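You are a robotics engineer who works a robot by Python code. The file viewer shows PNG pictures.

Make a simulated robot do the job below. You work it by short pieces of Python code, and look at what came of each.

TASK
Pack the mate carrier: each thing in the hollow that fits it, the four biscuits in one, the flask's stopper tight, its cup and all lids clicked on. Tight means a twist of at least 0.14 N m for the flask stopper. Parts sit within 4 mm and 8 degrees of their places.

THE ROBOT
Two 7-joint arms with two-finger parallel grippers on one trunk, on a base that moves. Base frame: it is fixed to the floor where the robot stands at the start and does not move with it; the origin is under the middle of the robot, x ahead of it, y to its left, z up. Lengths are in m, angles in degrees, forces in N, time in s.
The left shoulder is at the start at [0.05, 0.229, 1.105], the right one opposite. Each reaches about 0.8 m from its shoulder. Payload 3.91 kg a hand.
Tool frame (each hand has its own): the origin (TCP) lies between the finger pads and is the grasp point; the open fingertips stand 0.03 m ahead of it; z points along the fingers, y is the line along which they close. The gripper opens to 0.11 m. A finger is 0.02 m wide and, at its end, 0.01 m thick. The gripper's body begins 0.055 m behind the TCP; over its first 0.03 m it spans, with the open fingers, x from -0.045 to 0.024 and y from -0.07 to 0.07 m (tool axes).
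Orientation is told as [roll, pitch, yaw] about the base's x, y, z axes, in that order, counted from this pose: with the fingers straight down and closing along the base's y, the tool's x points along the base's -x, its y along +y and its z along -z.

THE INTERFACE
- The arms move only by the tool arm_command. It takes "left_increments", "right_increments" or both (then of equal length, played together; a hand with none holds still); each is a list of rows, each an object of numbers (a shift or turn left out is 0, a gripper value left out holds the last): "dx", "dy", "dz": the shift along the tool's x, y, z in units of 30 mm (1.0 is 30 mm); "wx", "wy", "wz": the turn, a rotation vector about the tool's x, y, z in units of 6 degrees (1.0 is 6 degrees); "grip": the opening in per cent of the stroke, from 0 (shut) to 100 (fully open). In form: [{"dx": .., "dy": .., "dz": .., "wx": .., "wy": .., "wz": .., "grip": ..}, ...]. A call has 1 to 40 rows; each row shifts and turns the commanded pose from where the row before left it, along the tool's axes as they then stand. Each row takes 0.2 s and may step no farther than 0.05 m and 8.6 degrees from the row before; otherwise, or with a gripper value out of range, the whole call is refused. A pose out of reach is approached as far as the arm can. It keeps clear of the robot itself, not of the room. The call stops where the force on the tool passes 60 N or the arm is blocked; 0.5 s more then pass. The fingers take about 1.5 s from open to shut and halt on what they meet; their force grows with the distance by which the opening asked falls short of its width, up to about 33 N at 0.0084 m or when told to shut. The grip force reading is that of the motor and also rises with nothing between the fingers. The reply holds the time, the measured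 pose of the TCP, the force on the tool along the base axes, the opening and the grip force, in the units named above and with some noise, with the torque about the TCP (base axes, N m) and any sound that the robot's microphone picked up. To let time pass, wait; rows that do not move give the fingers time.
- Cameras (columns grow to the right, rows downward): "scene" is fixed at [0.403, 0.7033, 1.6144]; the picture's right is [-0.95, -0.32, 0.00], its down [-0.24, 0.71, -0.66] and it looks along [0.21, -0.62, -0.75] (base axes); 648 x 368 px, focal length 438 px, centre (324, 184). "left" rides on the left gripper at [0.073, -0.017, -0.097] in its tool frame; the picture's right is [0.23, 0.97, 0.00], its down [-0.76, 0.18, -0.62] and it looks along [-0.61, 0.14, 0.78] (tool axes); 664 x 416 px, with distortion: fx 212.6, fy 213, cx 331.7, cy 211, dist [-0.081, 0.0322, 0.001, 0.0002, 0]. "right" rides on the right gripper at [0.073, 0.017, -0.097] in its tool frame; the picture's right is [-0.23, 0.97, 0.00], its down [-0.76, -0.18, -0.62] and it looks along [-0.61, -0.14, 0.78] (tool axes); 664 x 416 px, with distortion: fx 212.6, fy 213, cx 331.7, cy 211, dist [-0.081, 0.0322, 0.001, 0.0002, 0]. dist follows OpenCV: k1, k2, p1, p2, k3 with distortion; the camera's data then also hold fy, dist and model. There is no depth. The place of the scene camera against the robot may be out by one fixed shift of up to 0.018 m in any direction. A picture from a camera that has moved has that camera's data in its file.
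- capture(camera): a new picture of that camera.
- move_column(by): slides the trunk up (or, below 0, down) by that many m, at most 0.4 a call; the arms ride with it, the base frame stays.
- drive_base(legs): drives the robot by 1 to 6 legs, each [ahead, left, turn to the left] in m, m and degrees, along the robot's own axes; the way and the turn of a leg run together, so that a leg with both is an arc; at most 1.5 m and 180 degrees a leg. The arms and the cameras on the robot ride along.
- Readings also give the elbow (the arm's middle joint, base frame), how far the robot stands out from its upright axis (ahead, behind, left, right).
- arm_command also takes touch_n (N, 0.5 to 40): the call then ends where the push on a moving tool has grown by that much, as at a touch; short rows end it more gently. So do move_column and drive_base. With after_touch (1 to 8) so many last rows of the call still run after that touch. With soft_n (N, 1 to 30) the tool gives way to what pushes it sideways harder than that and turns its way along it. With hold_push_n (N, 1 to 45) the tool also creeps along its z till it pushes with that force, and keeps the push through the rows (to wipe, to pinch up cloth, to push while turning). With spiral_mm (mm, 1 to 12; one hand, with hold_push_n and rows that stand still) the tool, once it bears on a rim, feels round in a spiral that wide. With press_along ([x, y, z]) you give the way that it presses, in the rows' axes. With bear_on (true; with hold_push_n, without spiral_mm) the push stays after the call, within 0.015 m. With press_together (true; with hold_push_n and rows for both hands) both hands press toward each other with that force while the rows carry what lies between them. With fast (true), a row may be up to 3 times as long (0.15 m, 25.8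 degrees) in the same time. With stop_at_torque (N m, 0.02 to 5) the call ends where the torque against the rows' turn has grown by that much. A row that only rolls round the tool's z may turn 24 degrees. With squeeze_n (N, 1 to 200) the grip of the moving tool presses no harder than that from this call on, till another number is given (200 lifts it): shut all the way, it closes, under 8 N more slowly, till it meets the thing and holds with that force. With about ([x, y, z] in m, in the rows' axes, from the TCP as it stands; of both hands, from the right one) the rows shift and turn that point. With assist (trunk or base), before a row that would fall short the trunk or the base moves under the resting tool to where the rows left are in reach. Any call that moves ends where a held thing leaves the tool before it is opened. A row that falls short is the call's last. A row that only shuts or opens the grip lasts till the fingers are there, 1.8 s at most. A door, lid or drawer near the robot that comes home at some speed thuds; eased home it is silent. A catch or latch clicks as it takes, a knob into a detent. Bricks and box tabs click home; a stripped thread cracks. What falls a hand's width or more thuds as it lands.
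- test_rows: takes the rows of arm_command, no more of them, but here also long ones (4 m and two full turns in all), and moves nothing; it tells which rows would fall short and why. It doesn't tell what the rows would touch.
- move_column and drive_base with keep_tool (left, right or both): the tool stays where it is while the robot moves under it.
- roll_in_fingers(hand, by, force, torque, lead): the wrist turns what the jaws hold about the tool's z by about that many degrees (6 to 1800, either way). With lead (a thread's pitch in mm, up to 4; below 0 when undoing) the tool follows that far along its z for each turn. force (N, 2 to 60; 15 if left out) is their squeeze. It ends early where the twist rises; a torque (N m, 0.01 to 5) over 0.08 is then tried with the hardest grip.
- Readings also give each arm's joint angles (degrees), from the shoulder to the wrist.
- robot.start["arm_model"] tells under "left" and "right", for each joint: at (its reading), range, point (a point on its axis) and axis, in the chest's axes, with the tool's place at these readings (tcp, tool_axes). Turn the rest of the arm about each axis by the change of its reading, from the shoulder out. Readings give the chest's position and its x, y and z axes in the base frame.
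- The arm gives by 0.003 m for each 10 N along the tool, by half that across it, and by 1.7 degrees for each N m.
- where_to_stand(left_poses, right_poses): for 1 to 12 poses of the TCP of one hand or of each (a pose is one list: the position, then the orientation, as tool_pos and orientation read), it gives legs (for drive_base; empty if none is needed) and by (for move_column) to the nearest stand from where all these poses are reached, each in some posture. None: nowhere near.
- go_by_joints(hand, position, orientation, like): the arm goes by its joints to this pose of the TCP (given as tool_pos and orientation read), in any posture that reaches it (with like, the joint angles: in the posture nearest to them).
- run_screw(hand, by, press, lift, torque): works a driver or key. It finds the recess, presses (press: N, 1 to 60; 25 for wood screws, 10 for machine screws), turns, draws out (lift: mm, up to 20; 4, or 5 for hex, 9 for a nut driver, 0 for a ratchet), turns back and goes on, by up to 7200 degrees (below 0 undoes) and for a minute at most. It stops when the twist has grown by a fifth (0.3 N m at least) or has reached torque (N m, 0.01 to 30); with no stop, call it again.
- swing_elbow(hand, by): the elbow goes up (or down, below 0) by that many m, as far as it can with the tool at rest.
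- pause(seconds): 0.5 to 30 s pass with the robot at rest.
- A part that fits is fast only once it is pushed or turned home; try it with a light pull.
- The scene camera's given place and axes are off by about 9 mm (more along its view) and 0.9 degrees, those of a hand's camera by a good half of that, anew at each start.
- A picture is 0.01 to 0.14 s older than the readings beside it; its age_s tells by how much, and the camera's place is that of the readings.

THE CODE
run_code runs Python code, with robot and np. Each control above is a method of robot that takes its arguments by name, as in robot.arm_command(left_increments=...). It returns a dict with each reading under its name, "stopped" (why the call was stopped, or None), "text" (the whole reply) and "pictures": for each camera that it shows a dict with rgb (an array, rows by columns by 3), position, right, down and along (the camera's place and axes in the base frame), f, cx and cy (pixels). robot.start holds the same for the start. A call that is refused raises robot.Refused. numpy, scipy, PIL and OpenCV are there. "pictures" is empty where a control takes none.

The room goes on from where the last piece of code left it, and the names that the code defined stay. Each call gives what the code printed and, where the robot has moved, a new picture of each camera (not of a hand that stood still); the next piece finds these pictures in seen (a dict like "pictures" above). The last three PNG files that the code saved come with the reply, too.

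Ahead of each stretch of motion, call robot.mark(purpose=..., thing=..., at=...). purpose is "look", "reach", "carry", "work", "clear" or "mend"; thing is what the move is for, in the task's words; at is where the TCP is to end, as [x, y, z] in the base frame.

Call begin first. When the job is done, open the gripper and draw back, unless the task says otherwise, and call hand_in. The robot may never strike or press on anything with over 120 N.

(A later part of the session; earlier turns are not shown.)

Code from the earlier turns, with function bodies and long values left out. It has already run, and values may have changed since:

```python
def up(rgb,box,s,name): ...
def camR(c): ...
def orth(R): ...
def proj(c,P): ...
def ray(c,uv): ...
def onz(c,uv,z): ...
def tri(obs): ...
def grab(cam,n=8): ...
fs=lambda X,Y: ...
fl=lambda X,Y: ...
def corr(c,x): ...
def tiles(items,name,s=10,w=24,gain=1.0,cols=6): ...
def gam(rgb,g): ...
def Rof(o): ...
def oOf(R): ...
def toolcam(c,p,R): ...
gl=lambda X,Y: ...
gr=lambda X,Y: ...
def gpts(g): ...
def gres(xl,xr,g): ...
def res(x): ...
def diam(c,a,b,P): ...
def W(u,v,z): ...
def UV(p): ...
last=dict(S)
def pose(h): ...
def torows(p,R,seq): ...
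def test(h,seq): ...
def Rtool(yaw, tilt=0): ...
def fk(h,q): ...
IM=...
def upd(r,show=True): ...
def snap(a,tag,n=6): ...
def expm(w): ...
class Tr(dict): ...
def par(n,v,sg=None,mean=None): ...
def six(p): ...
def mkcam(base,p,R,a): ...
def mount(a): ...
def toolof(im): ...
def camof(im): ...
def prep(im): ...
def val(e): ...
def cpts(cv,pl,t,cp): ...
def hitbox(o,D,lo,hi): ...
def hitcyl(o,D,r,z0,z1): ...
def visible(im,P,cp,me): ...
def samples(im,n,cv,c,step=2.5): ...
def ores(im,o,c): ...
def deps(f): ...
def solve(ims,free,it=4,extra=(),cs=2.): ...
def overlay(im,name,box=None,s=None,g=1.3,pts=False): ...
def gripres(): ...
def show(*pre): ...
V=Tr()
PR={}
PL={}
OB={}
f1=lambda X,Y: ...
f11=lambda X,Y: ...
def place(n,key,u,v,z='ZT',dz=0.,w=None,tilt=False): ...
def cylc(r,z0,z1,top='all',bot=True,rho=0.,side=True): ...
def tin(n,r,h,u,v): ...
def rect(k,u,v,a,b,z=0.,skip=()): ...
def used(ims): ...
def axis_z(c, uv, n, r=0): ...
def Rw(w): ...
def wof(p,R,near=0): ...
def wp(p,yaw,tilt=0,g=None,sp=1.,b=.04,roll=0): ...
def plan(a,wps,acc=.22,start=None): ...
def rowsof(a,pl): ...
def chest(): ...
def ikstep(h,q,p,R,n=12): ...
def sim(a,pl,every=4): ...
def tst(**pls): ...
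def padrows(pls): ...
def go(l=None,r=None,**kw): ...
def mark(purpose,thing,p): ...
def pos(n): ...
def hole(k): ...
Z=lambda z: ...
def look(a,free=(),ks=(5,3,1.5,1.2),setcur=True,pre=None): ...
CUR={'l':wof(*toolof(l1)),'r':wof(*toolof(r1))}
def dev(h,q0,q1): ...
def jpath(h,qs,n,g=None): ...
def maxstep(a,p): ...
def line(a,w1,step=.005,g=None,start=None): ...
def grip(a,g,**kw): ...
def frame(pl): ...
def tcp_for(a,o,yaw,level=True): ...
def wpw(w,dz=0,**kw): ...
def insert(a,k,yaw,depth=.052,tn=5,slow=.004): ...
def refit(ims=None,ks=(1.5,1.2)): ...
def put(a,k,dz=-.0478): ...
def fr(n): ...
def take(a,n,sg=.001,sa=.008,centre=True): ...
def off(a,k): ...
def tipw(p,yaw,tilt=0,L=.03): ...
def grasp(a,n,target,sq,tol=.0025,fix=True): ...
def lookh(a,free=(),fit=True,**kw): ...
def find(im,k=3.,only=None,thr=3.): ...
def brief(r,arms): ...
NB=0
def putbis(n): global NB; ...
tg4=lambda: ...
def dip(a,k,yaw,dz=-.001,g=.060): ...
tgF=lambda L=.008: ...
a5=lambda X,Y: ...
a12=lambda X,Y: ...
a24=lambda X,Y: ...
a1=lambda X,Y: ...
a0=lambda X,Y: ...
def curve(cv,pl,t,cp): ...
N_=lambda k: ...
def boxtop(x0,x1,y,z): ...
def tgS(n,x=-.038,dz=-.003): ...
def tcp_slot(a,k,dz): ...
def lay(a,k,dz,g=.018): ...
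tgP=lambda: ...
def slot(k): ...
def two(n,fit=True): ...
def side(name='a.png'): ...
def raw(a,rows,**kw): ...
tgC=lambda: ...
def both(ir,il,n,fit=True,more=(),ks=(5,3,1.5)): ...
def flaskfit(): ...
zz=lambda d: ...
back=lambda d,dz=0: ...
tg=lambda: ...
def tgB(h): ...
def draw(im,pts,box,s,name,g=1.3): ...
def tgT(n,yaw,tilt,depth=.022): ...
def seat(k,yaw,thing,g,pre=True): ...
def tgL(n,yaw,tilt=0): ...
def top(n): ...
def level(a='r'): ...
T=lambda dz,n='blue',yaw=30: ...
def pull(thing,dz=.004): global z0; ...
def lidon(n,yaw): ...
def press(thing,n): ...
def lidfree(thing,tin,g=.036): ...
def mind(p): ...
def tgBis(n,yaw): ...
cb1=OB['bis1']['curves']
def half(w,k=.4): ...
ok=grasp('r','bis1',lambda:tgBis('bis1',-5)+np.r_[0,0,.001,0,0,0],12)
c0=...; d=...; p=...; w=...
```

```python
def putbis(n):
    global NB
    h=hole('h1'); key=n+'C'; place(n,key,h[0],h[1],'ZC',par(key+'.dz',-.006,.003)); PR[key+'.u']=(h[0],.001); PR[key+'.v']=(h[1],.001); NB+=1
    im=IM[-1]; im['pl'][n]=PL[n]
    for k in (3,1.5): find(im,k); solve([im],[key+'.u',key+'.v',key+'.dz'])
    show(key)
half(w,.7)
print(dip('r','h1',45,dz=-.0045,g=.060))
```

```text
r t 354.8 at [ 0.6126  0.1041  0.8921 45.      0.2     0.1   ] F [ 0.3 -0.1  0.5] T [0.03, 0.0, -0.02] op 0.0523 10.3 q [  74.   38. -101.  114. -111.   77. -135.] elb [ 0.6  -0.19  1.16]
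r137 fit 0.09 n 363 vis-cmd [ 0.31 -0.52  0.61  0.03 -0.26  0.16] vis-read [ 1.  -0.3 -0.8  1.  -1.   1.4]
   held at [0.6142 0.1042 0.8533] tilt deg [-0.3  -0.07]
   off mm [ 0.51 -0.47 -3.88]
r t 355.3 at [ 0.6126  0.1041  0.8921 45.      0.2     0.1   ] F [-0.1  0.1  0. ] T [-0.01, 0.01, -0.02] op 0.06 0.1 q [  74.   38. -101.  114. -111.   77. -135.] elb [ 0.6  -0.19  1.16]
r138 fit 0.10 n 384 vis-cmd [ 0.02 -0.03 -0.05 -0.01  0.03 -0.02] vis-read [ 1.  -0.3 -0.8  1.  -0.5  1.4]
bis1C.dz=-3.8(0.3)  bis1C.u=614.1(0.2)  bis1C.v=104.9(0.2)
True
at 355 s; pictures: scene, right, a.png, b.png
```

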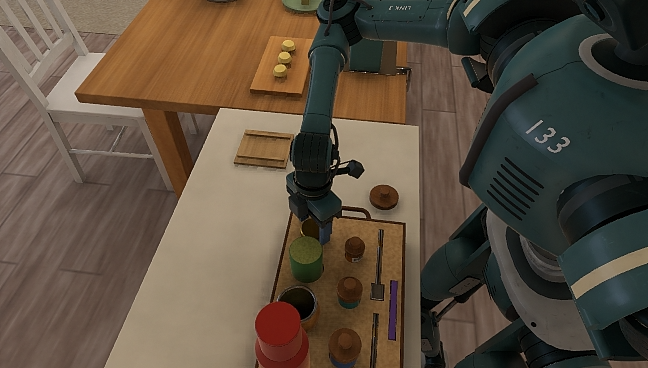

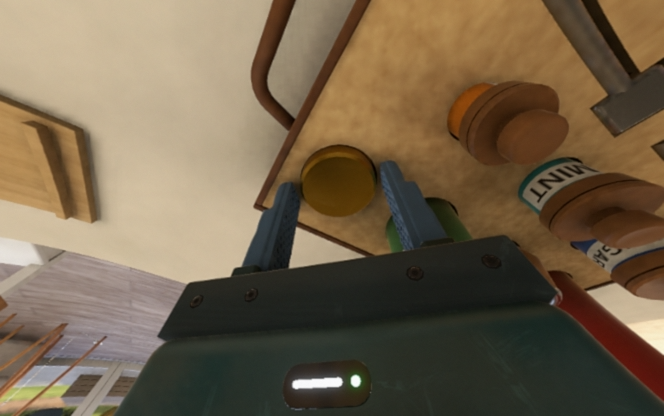

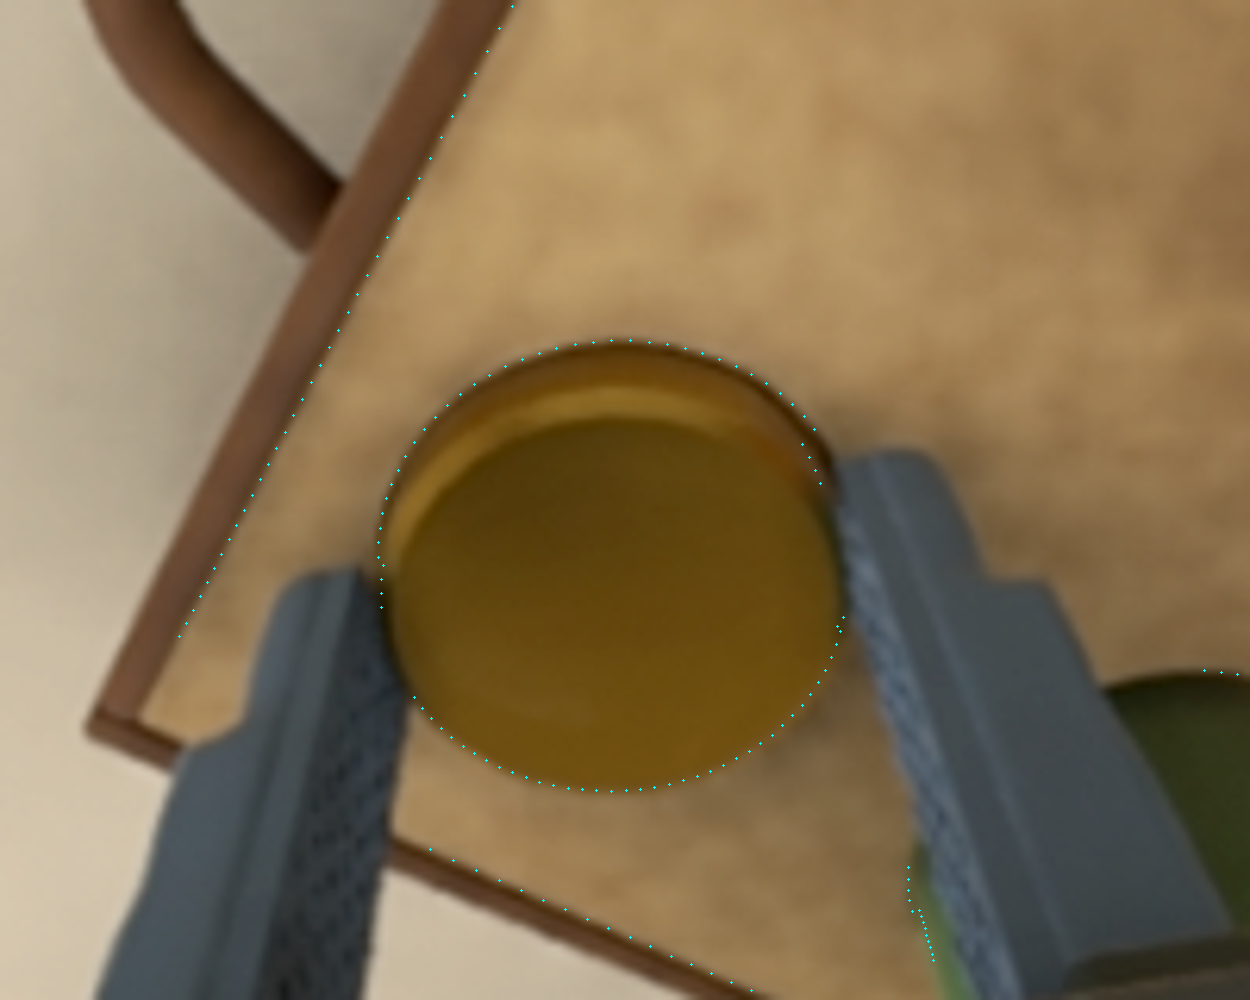

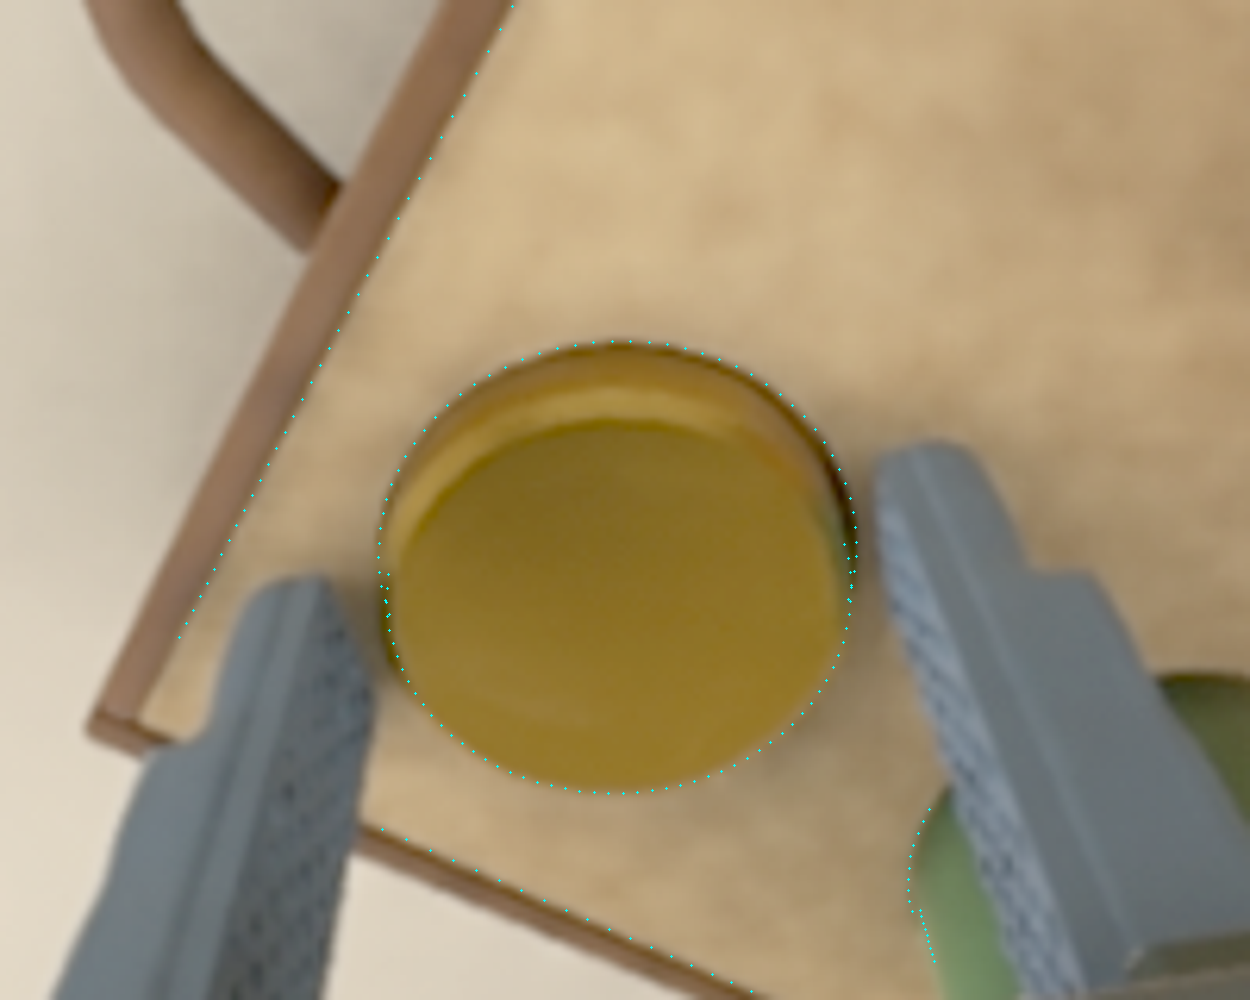

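```python
for n in ('bis1','bis2','bis3','bis4'): OB[n]=dict(OB[n],curves=cb1)
byt={i['tag']:i for i in IM}
def ring(o,r,z,n=60): t=np.linspace(0,2*np.pi,n,endpoint=False); return o+np.c_[r*np.cos(t),r*np.sin(t),np.full(n,z)]
def hull(im,o,r,h,rho):
    import cv2
    P=np.vstack([ring(o,r-rho+rho*np.cos(a),(h-rho if a>=0 else rho)+rho*np.sin(a),120) for a in np.linspace(-np.pi/2,np.pi/2,24)])
    q=proj(camof(im),P); idx=cv2.convexHull(q.astype(np.float32),returnPoints=False)[:,0]; return P[idx][::2]
print(PR['bis.r'],PR['bis.h'],PR['bis.rho'])
V['bis.r']=.026; PR['bis.r']=(.026,.00005); V['bis.rho']=.002; PR['bis.rho']=(.002,.001); PR['bis.h']=(.014,.003); V['bis.h']=.0145
ims=[byt[t] for t in ('r84','r85','r116','r117','r118','r121','r124','r126','r127','r133','r134')]
for k in (2,1.5,1.2):
    for i in ims: find(i,k); i['obs']=[o for o in i['obs'] if o[0] in('bis1','bis2')]
    print(solve(ims,['bis.h','bis.rho','bis1.u','bis1.v','bis2.u','bis2.v']))
show('bis.','bis1.','bis2.')
o=np.array([V['bis2.u'],V['bis2.v'],V['ZT']])
draw(byt['r118'],[(hull(byt['r118'],o,.026,.015,.002),'cyan')],(430,140,545,230),9,'a.png')
draw(byt['r124'],[(hull(byt['r124'],o,.026,.015,.002),'cyan')],(0,55,100,145),9,'b.png')
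o=hole('h1')+Z(-.0187)
draw(byt['r132'],[(hull(byt['r132'],o,.026,.015,.002),'cyan')],(285,135,395,225),10,'c.png',g=1.8)
```

```text
(0.026, 0.003) (0.016, 0.003) (0.003, 0.001)
0.4808473492494117
0.4611059660378508
0.4196392182664302
bis.r=26.0(0.0)  bis.h=14.0(0.1)  bis.rho=2.2(0.1)
bis1.u=438.1(0.0)  bis1.v=-183.7(0.0)
bis2.u=526.3(0.0)  bis2.v=-165.7(0.0)
at 355 s; pictures: a.png, b.png, c.png
```

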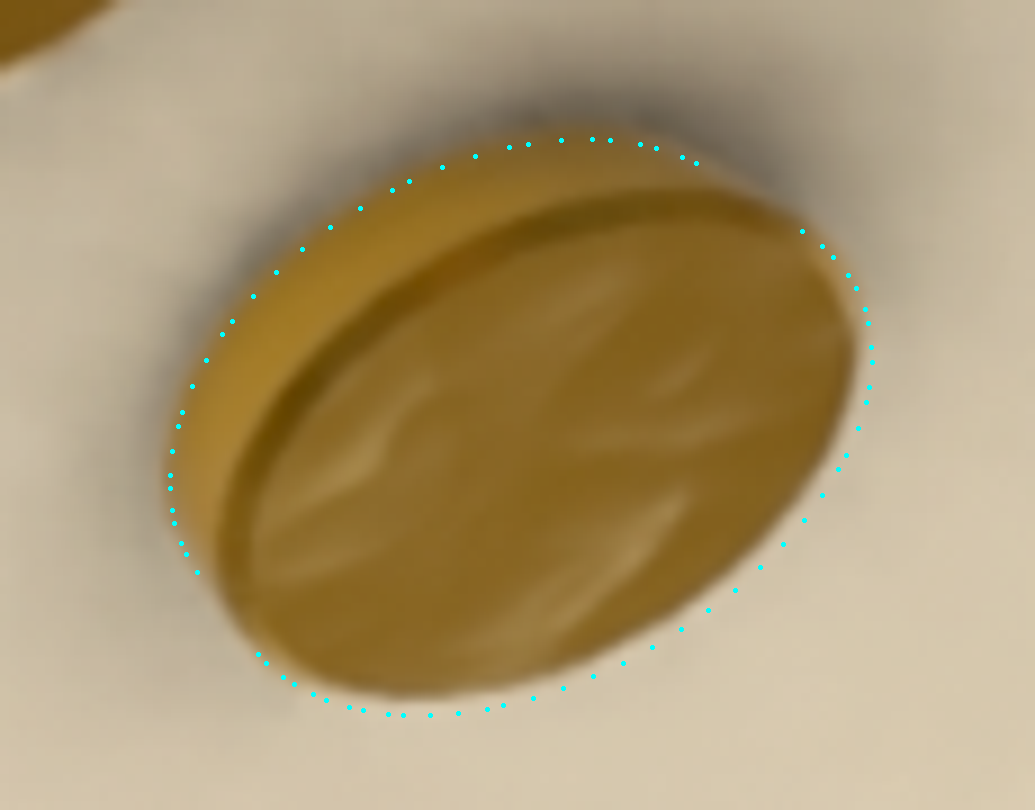

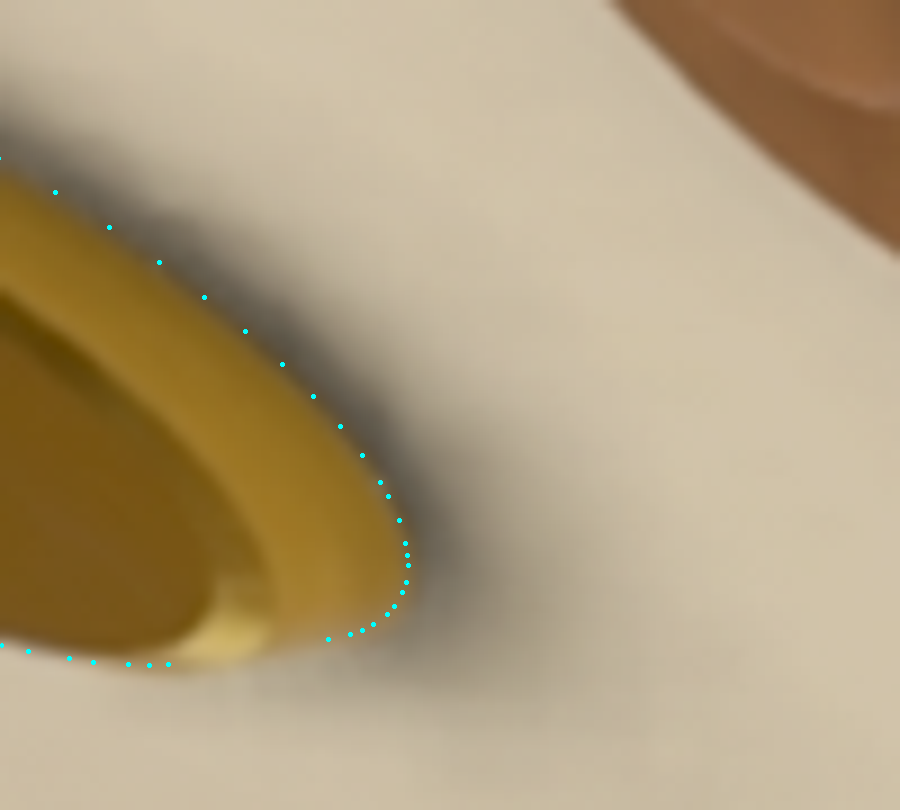

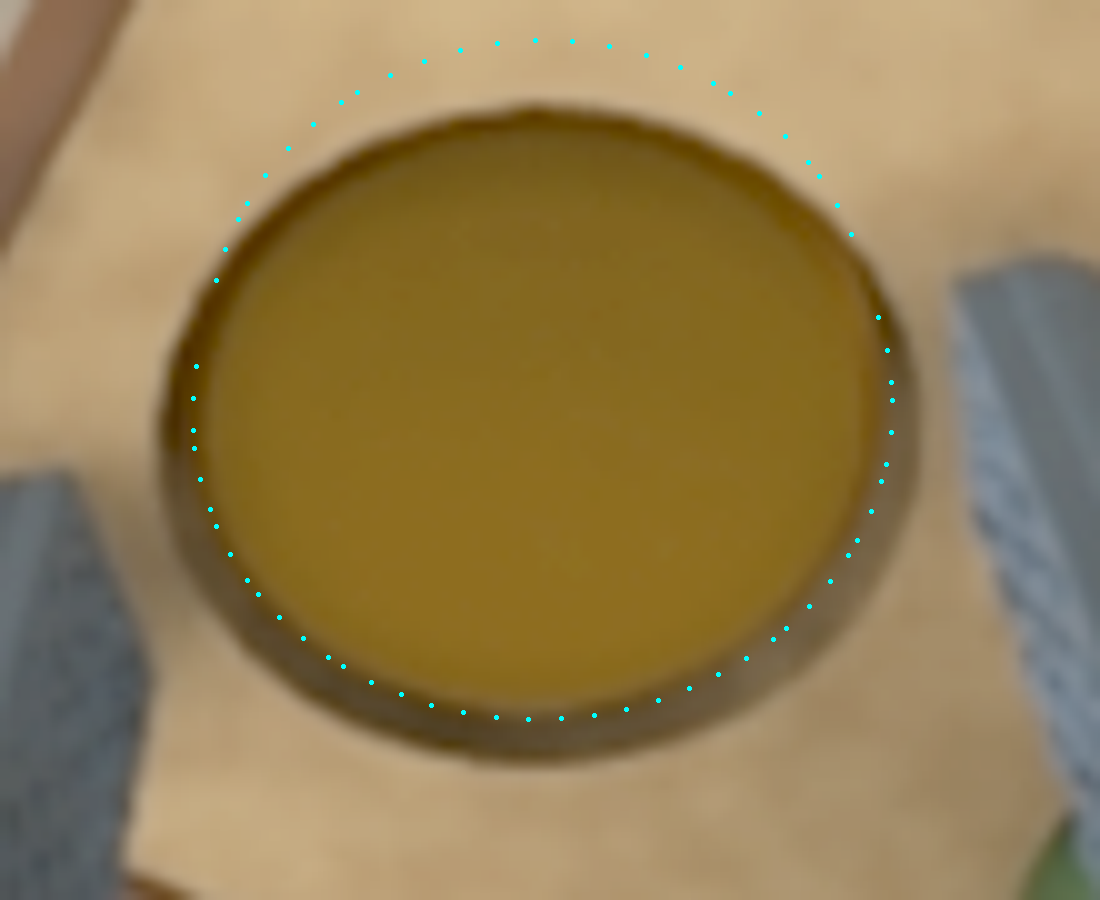

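```python
for n in ('bis1','bis2','bis3','bis4'): OB[n]=dict(OB[n],curves=[])
ims=[byt[t] for t in ('r90','r94','r97','r99','r103','r111','r114','r116','r121')]
for k in (2,1.5,1.2):
    for i in ims: find(i,k); i['obs']=[o for o in i['obs'] if o[0]=='green']
    e=solve(ims,['greenC.u','greenC.v','greenC.dz'])
print(e); show('greenC'); print(top('green'),hole('h2'))
w=tgL('lidL',5,7); c0=CUR['r']; print(w)
p=plan('r',[wpw(c0,.04,b=.018),wp([.57,-.01,.922],20,5,b=.04,g=.044),wpw(w,.038,b=.012,sp=.6),wpw(w,.024,sp=.35)]); mind(p); sim('r',p+line('r',w,.01,start=p[-1][0]),3)
if tst(r=p+line('r',w,.01,start=p[-1][0])):
    mark('reach','yerba tin lid',w)
    r=go(r=p); im=look('r',free=fr('lidL')); overlay(im,'b.png'); d=tgL('lidL',5,7)-CUR['r']; print(d.round(4))
```

```text
0.22807847754757735
greenC.dz=-49.5(0.0)  greenC.u=615.1(0.0)  greenC.v=190.5(0.0)
[0.6151 0.1905 0.9221] [0.6139 0.1898 0.8572]
[ 0.4746 -0.0456  0.845   5.      7.      0.    ]
shoulder-wrist [0.362 0.356 0.343 0.328 0.312 0.299 0.286 0.272 0.258 0.247 0.241 0.244 0.247]
r 2 [ 0.609  0.092  0.93  42.37   0.579  0.088] q [  78.   41.  -99.  119. -106.   81. -132.] elbow [ 0.59 -0.2   1.18] err 0.000
r 5 [ 0.575  0.009  0.922 23.878  4.207  0.017] q [  75.   57. -100.  129. -107.   80. -120.] elbow [ 0.54 -0.27  1.18] err 0.000
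r 8 [ 0.516 -0.03   0.9   11.434  6.142  0.   ] q [  69.   67. -104.  138. -115.   76. -108.] elbow [ 0.5  -0.31  1.18] err 0.000
r 11 [ 0.475 -0.046  0.874  5.027  6.996  0.   ] q [  63.   71. -108.  141. -124.   72.  -99.] elbow [ 0.47 -0.32  1.17] err 0.000
r 14 [ 0.475 -0.046  0.853  5.     7.     0.   ] q [  61.   69. -110.  137. -127.   70.  -99.] elbow [ 0.48 -0.32  1.16] err 0.000
r 15 [ 0.475 -0.046  0.845  5.     7.     0.   ] q [  60.   68. -110.  136. -128.   69.  -99.] elbow [ 0.48 -0.32  1.16] err 0.000
test: [16] every row is in reach
r t 358.3 at [ 0.4728 -0.0438  0.871   4.9     7.2    -0.1   ] F [-0.3  0.2  0. ] T [-0.01, -0.03, 0.0] op 0.0439 0.1 q [  64.   71. -110.  140. -125.   71.  -99.] elb [ 0.48 -0.32  1.18]
r139 fit 0.12 n 244 vis-cmd [-0.57 -0.29  1.   -0.07  0.01 -0.18] vis-read [ 0.8 -1.6 -1.   2.  -0.7  0.3]
   lidL.u=473.5(-0.8)  lidL.v=-45.8(-0.8)
[ 0.0017  0.0003 -0.025   0.071  -0.0056  0.1802]
at 358 s; pictures: scene, right, b.png
```

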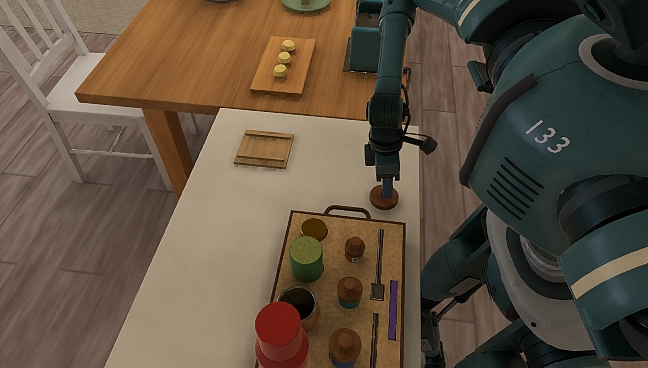

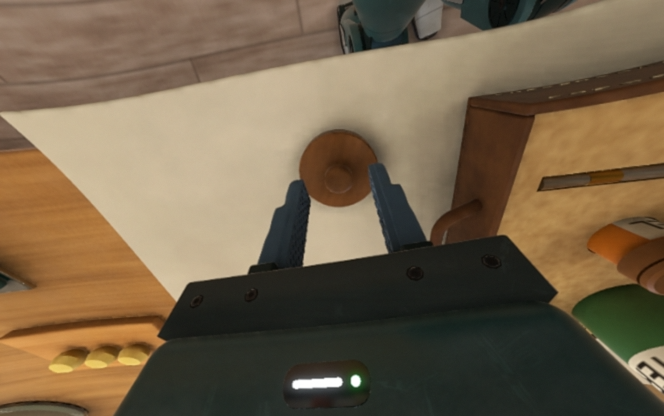

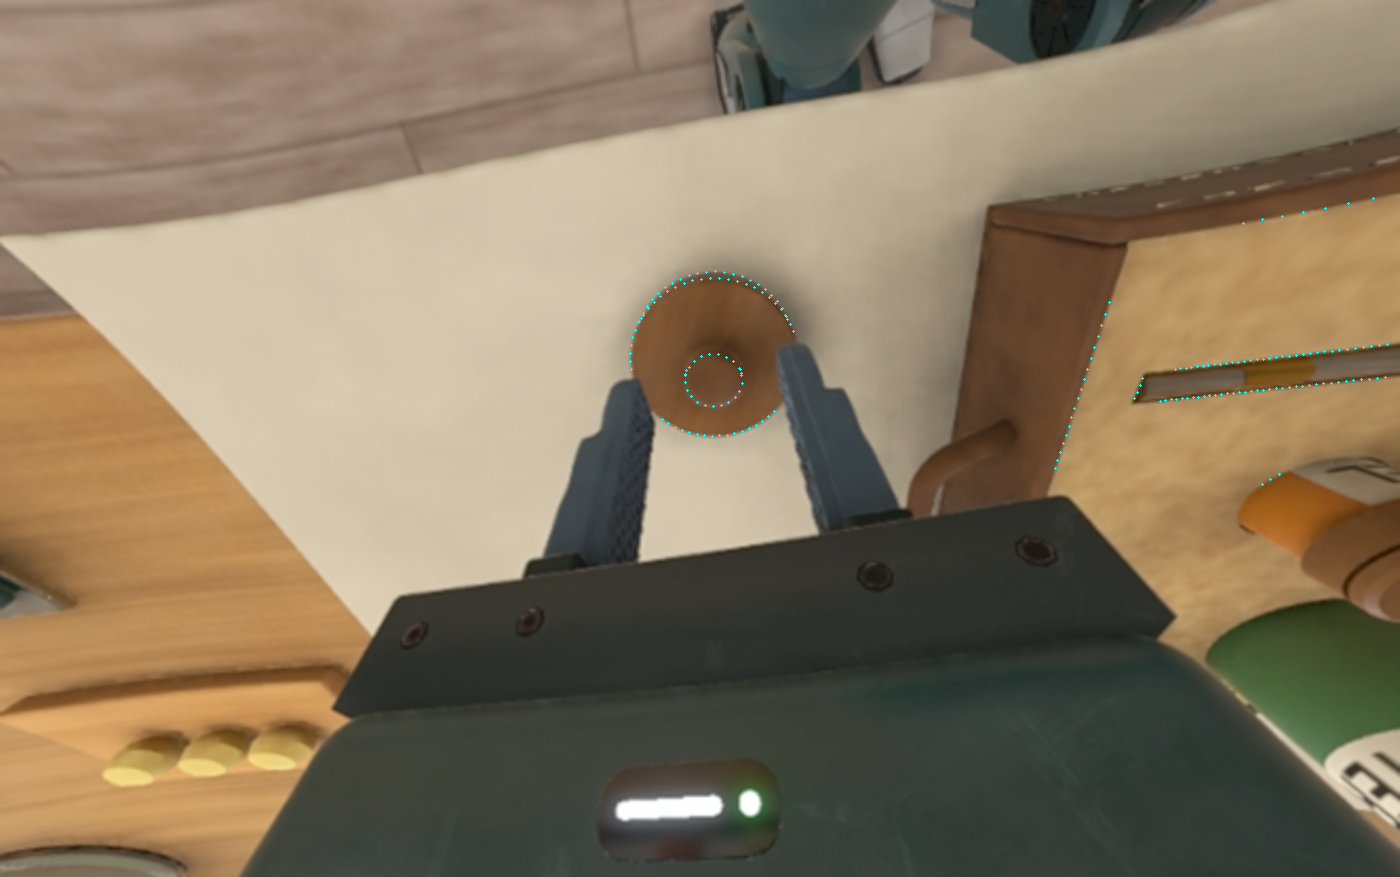

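```python
ok=grasp('r','lidL',lambda:tgL('lidL',5,7)+np.r_[0,0,.0005,0,0,0],30); print(ok)
if ok and abs(last['right_opening']-.020)<.002:
    level(); im=lookh('r'); overlay(im,'a.png',(240,90,440,250))
    w=tcp_for('r',top('green')+Z(.012),20,level=False); c0=CUR['r']; print(w)
    p=plan('r',[wpw(c0,.024,b=.01),wp([.58,-.03,.935],10,w[4],b=.04),wp([.612,.10,1.0],17,w[4],b=.04),wpw(w,.022,b=.018,sp=.7),wpw(w,sp=.35)]); mind(p); sim('r',p,2)
    if tst(r=p):
        mark('carry','yerba tin lid',tcp_for('r',top('green')+Z(-.007),20))
        r=go(r=p); im=lookh('r',fit=False); d=off('r',top('green')); overlay(im,'b.png',(240,90,440,240))
```

```text
r t 360.1 at [ 0.4757 -0.0439  0.846   4.9     7.2    -0.1   ] F [-0.6  0.6  0.7] T [-0.03, -0.01, 0.01] op 0.0439 0.2 q [  61.   68. -111.  136. -128.   68.  -98.] elb [ 0.48 -0.32  1.16]
r140 fit 0.16 n 179 vis-cmd [ 0.29 -0.57 -0.36  0.08 -0.06 -0.29] vis-read [-0.4 -2.5 -0.3  3.8 -1.9  1.4]
   lidL.u=473.5(-0.8)  lidL.v=-46.4(-1.4)
   to go mm [-0.4 -0.   0.4]
r t 360.9 at [ 0.4755 -0.045   0.8452  4.9     7.2     0.3   ] F [0.2 0.  0.2] T [-0.01, 0.0, 0.01] op 0.0205 33.1 q [  61.   68. -111.  136. -128.   69.  -98.] elb [ 0.48 -0.31  1.16]
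r141 fit 0.14 n 167 vis-cmd [-0.45  0.56  0.16 -0.05  0.1   0.29] vis-read [ 0.4 -0.9 -0.   4.1 -2.2  1.4]
   lidLH141.u=-2.7(-0.0)  lidLH141.v=0.2(+0.2)  lidLH141.z=-45.3(-0.2)  lidLH141.a=7.2(+7.2)  lidLH141.b=-18.4(-18.4)
   held at [ 0.4729 -0.0456  0.8   ] tilt deg [-0.98 -0.12]
True
r142 fit 0.15 n 168 vis-cmd [-0.35 -0.6   0.77 -0.02  0.04  0.12] vis-read [ 0.  -1.5  0.7  1.9 -1.7  1.3]
   lidLH141.u=-2.7(-0.1)  lidLH141.v=0.3(+0.3)  lidLH141.z=-45.1(-0.1)  lidLH141.a=-0.1(-0.1)  lidLH141.b=-1.6(-1.6)
   held at [ 0.4725 -0.0462  0.8009] tilt deg [0.01 0.42]
[ 0.6178  0.1909  0.9792 20.      6.9427 -0.2886]
shoulder-wrist [0.26  0.25  0.254 0.266 0.285 0.304 0.316 0.332 0.349 0.366 0.382 0.397 0.408 0.411 0.412]
r 1 [ 0.477 -0.046  0.867  5.072  7.076  0.12 ] q [  64.   70. -110.  139. -125.   71.  -99.] elbow [ 0.48 -0.32  1.17] err 0.000
r 3 [ 0.522 -0.039  0.899  7.25   7.017  0.067] q [  71.   69. -105.  136. -113.   75. -107.] elbow [ 0.49 -0.31  1.18] err 0.000
r 5 [ 0.583 -0.01   0.944 10.972  6.945  0.002] q [  79.   62.  -99.  128. -100.   81. -114.] elbow [ 0.53 -0.29  1.2 ] err 0.000
r 7 [ 0.602  0.061  0.981 14.904  6.943  0.   ] q [  83.   47.  -95.  122.  -93.   86. -110.] elbow [ 0.58 -0.23  1.2 ] err 0.000
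r 9 [ 0.613  0.122  0.999 17.672  6.943 -0.075] q [  85.   35.  -93.  114.  -89.   89. -109.] elbow [ 0.61 -0.17  1.21] err 0.000
r 11 [ 0.617  0.173  1.001 19.417  6.943 -0.233] q [  85.   25.  -92.  107.  -89.   89. -108.] elbow [ 0.63 -0.12  1.21] err 0.000
r 13 [ 0.618  0.191  0.984 20.     6.943 -0.289] q [  84.   22.  -94.  103.  -90.   88. -109.] elbow [ 0.63 -0.1   1.2 ] err 0.000
r 14 [ 0.618  0.191  0.979 20.     6.943 -0.289] q [  83.   22.  -94.  103.  -91.   87. -109.] elbow [ 0.63 -0.1   1.2 ] err 0.000
test: [15] every row is in reach
r t 364.3 at [ 0.619   0.1947  0.9784 19.8     7.4    -0.1   ] F [-0.5 -0.1 -0.5] T [0.02, 0.02, -0.06] op 0.0205 32.9 q [  83.   21.  -94.  102.  -91.   88. -109.] elb [ 0.63 -0.1   1.19]
r143 fit 0.18 n 484 vis-cmd [ 3.23  3.37 -1.34 -0.33  0.52  0.05] vis-read [ 1.5 -0.5 -0.5  1.1  3.1 -2. ]
   held at [0.618  0.1937 0.9328] tilt deg [0.38 0.2 ]
   off mm [ 2.86  3.22 10.68]
at 364 s; pictures: scene, right, a.png, b.png
```

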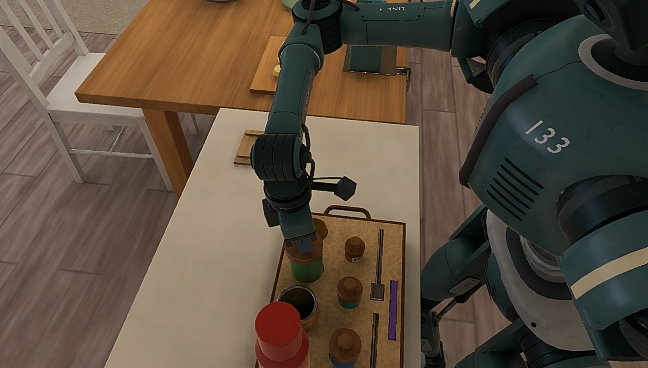

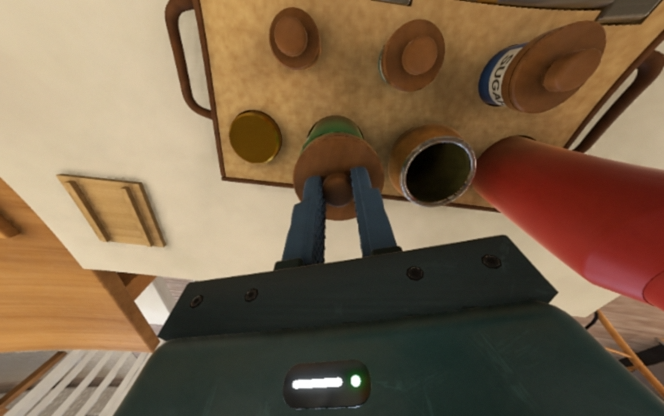

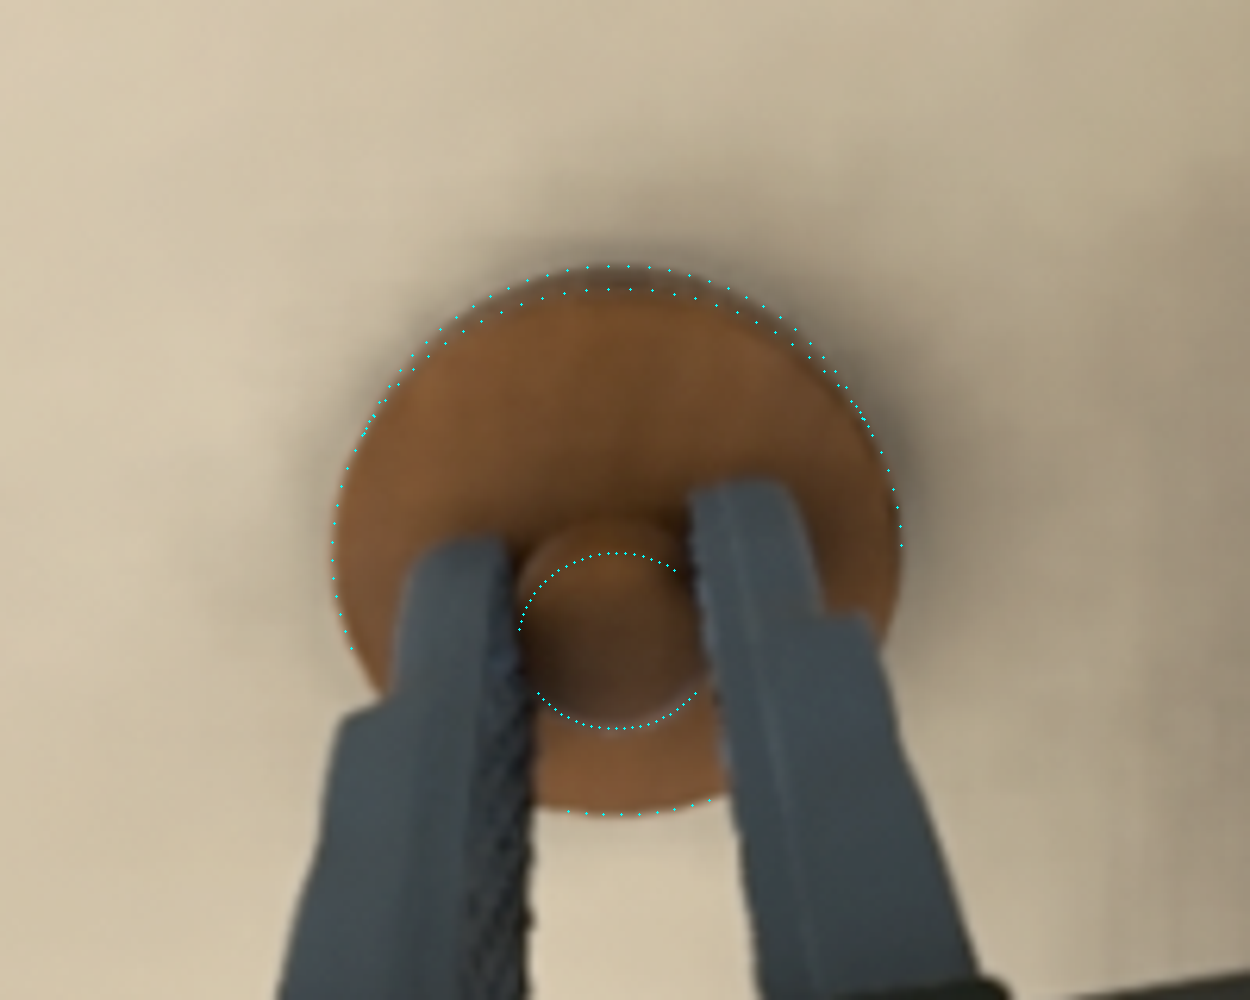

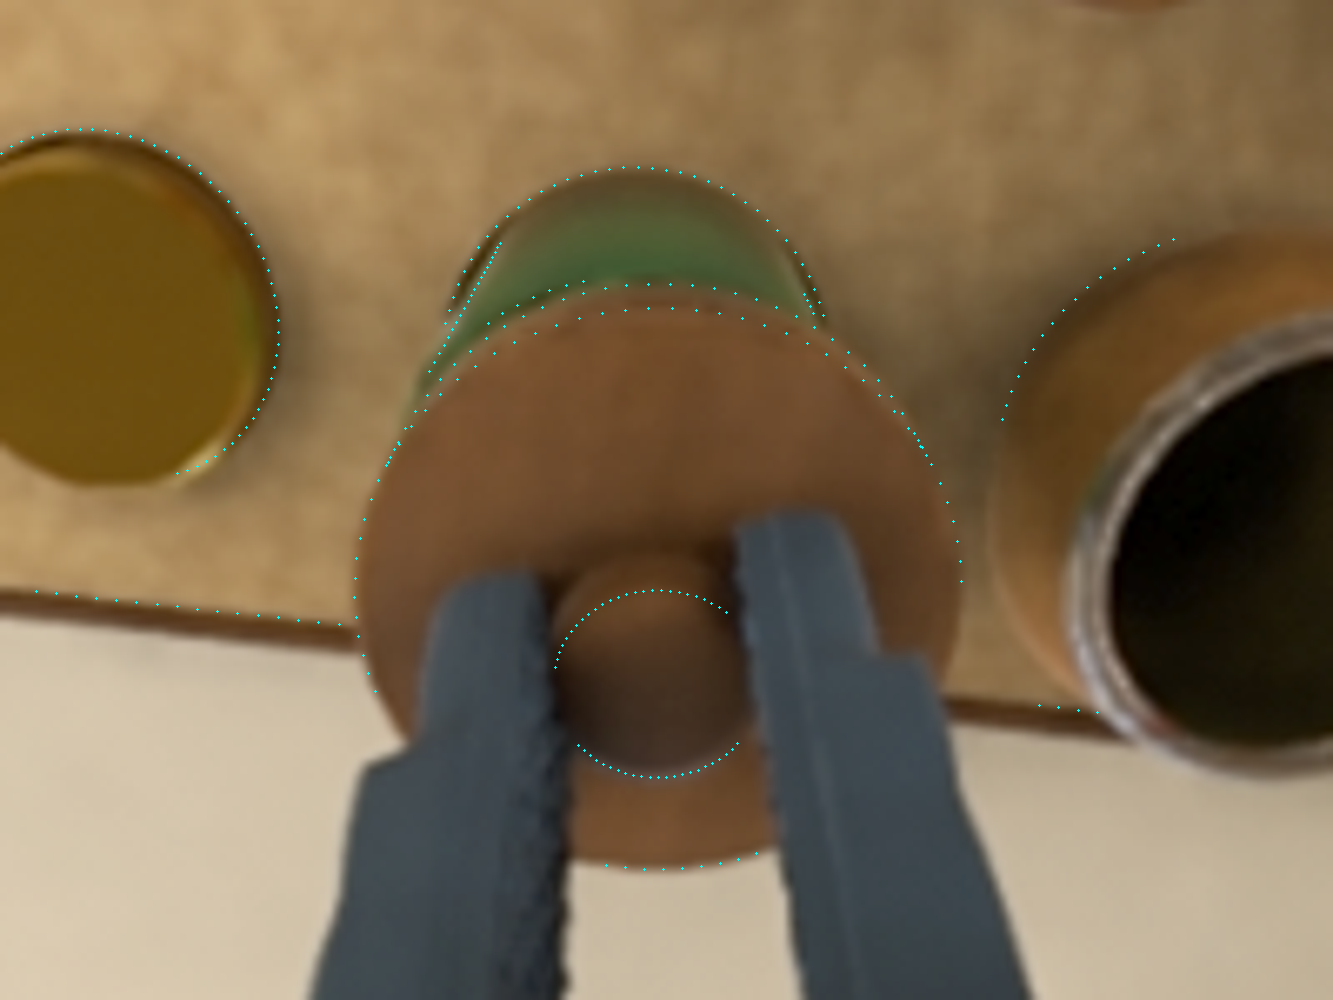

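```python
half(w,.6)
d=lidon('green',20)
if d[2]<-.005:
    h=press('yerba tin lid','green')
    if h: r=pull('yerba tin lid')
```

```text
r t 365.2 at [ 0.6168  0.1928  0.9707 20.2     6.9    -0.1   ] F [-0.6  0.8  0.3] T [-0.02, -0.04, 0.01] op 0.0205 33.4 q [  82.   21.  -94.  103.  -92.   87. -109.] elb [ 0.63 -0.1   1.19]
r144 fit 0.16 n 450 vis-cmd [ 0.57  1.06 -1.27  0.14  0.08  0.2 ] vis-read [ 1.4  0.2 -1.1 -0.4  3.9 -1.1]
   held at [0.6157 0.1914 0.9238] tilt deg [-0.08  0.19]
   off mm [0.56 0.89 1.73]
r t 367.6 at [ 0.6168  0.1902  0.9621 20.1     6.6    -0.4   ] F [-0.2 -0.1  0.7] T [-0.03, -0.03, 0.0] op 0.0205 33.0 q [  81.   22.  -95.  103.  -93.   86. -109.] elb [ 0.63 -0.1   1.18]
  stopped: stopped in row 9 (right hand): the force on the tool changed by as much as was asked; the commanded pose now lies on the row's line, as far along as the tool got {}
heard None
r145 fit 0.15 n 418 vis-cmd [ 1.02  0.73 -1.03  0.1   0.23 -0.1 ] vis-read [ 0.8 -0.1 -0.6  0.3  3.7 -0.4]
   held at [0.6151 0.1907 0.9159] tilt deg [-0.12 -0.26]
   off mm [ 0.03  0.27 -6.16]
r t 369.7 at [ 0.6159  0.192   0.9605 20.2     6.6    -0.5   ] F [-0.4 -0.2  0.7] T [0.01, -0.02, 0.0] op 0.0205 33.2 q [  81.   22.  -95.  103.  -93.   86. -109.] elb [ 0.63 -0.1   1.18]
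  stopped: stopped in row 8 (right hand): the force on the tool changed by as much as was asked; the commanded pose now lies on the row's line, as far along as the tool got {'heard': 'snap'}
heard snap
r146 fit 0.16 n 411 vis-cmd [ 1.97 -1.01 -1.22 -0.02  0.11 -0.02] vis-read [ 1.1 -0.1 -0.2 -0.9  2.9 -0.9]
   held at [0.6153 0.1909 0.9141] tilt deg [-0.23 -0.31]
   off mm [ 0.2   0.38 -7.96]
r t 370.9 at [ 0.6169  0.1919  0.9625 20.2     6.7    -0.5   ] F [ 0.2  0.  -1.7] T [-0.01, 0.0, -0.02] op 0.0205 33.1 q [  81.   22.  -95.  103.  -93.   86. -109.] elb [ 0.63 -0.1   1.18]
heard None
at 371 s; pictures: scene, right, a.png, b.png
```

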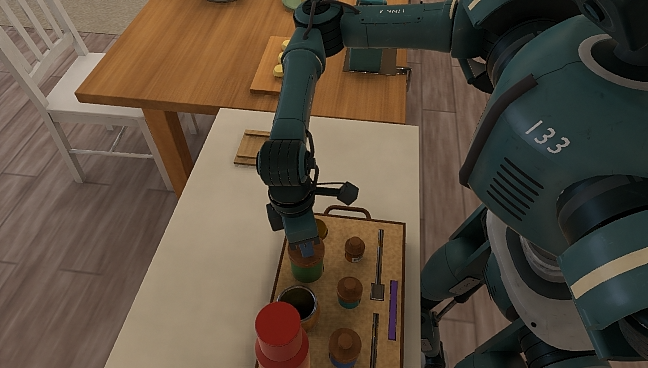

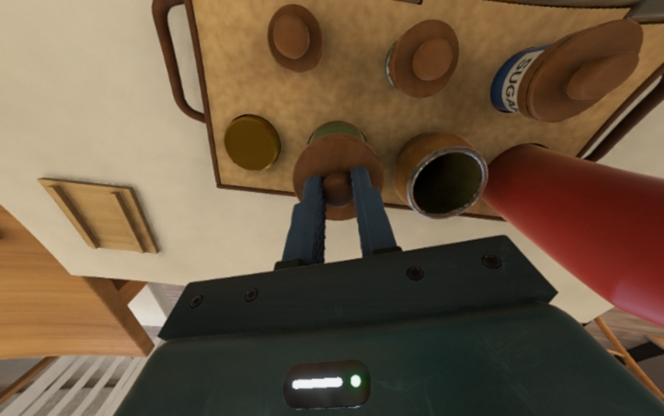

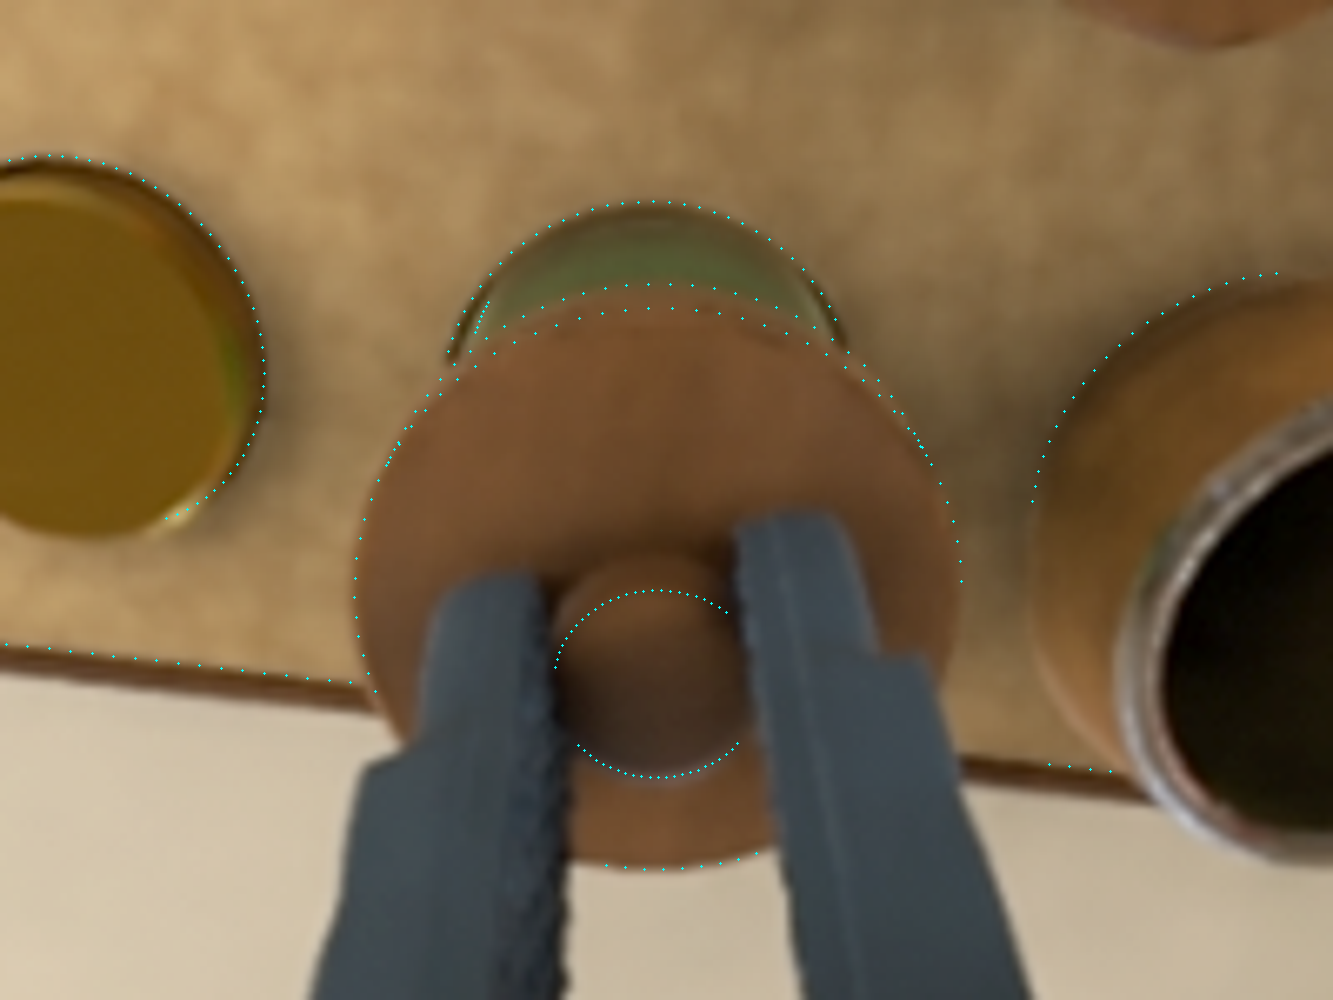

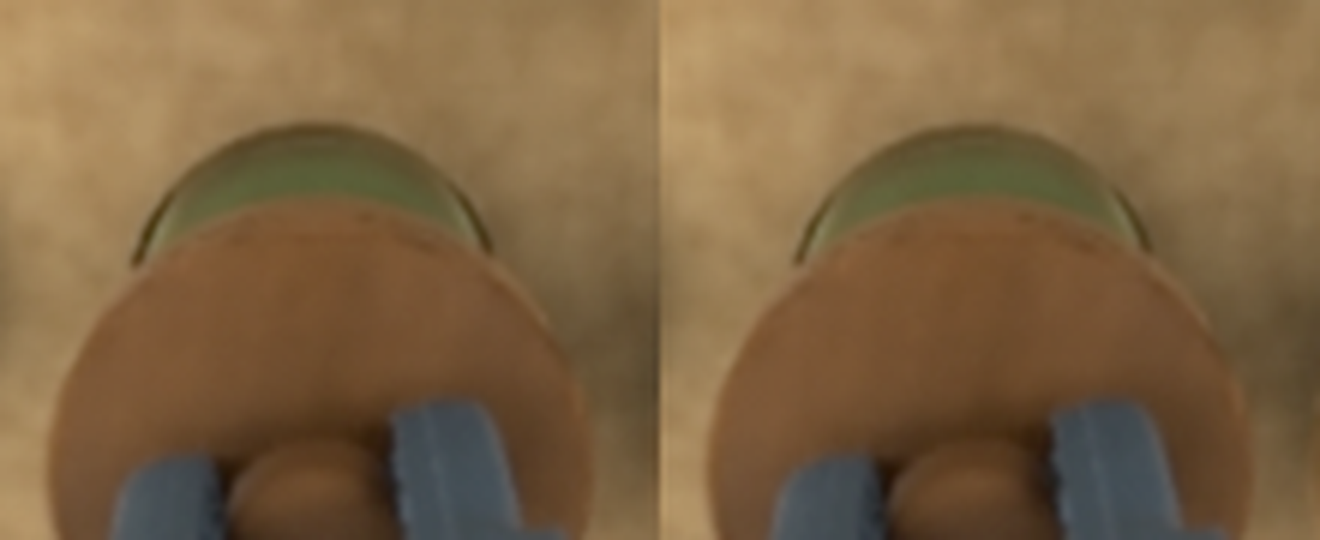

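```python
lidfree('yerba tin lid','green',.04)
c0=CUR['r']; end=[.58,.10,1.09]
p=plan('r',[wpw(c0,.05,b=.022),wp(end,35,0,g=.11)]); mind(p)
if tst(r=p):
    mark('clear','mate carrier',end); r=go(r=p)
    im=look('r'); overlay(im,'a.png')
    s=grab('left',6); up(gam(s['rgb'],1.3),(260,135,420,275),7,'b.png')
    s=grab('scene',6); up(gam(s['rgb'],1.3),(235,190,430,368),5.5,'c.png')
```

```text
r t 371.6 at [ 0.6159  0.1921  0.9588 20.2     6.7    -0.5   ] F [ 0.7 -0.6  2.3] T [-0.06, -0.02, -0.02] op 0.0205 33.1 q [  81.   22.  -95.  103.  -93.   86. -109.] elb [ 0.63 -0.1   1.19]
r t 372.4 at [ 0.6161  0.1906  0.9585 20.2     6.7    -0.5   ] F [-0.2 -0.4  1.5] T [-0.02, -0.03, 0.0] op 0.0403 0.0 q [  81.   22.  -95.  103.  -94.   86. -109.] elb [ 0.63 -0.1   1.19]
r147 fit 0.20 n 512 vis-cmd [-0.11 -0.22 -1.01  0.01  0.12 -0.01] vis-read [1.2 0.3 0.  0.2 3.1 0.3]
   lidLC.u=614.9(-0.2)  lidLC.v=189.5(-1.0)  lidLC.z=914.5(-0.1)
   lid vs tin top mm [-0.2 -1.  -7.6]
shoulder-wrist [0.413 0.411 0.403 0.377 0.351 0.331 0.317 0.309 0.305]
test: [9] every row is in reach
r t 374.5 at [ 0.5774  0.0986  1.0923 34.9    -0.3    -0.    ] F [-0.8  0.1 -0.1] T [-0.01, 0.0, -0.02] op 0.1097 0.3 q [  94.   41.  -83.  129.  -82.   96. -117.] elb [ 0.6  -0.2   1.25]
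r148 fit 0.09 n 568 vis-cmd [-2.5  -1.41  1.45 -0.16 -0.55 -0.03] vis-read [ 0.2 -0.2 -1.   1.  -2.2 -1.5]
at 375 s; pictures: scene, right, a.png, b.png, c.png
```

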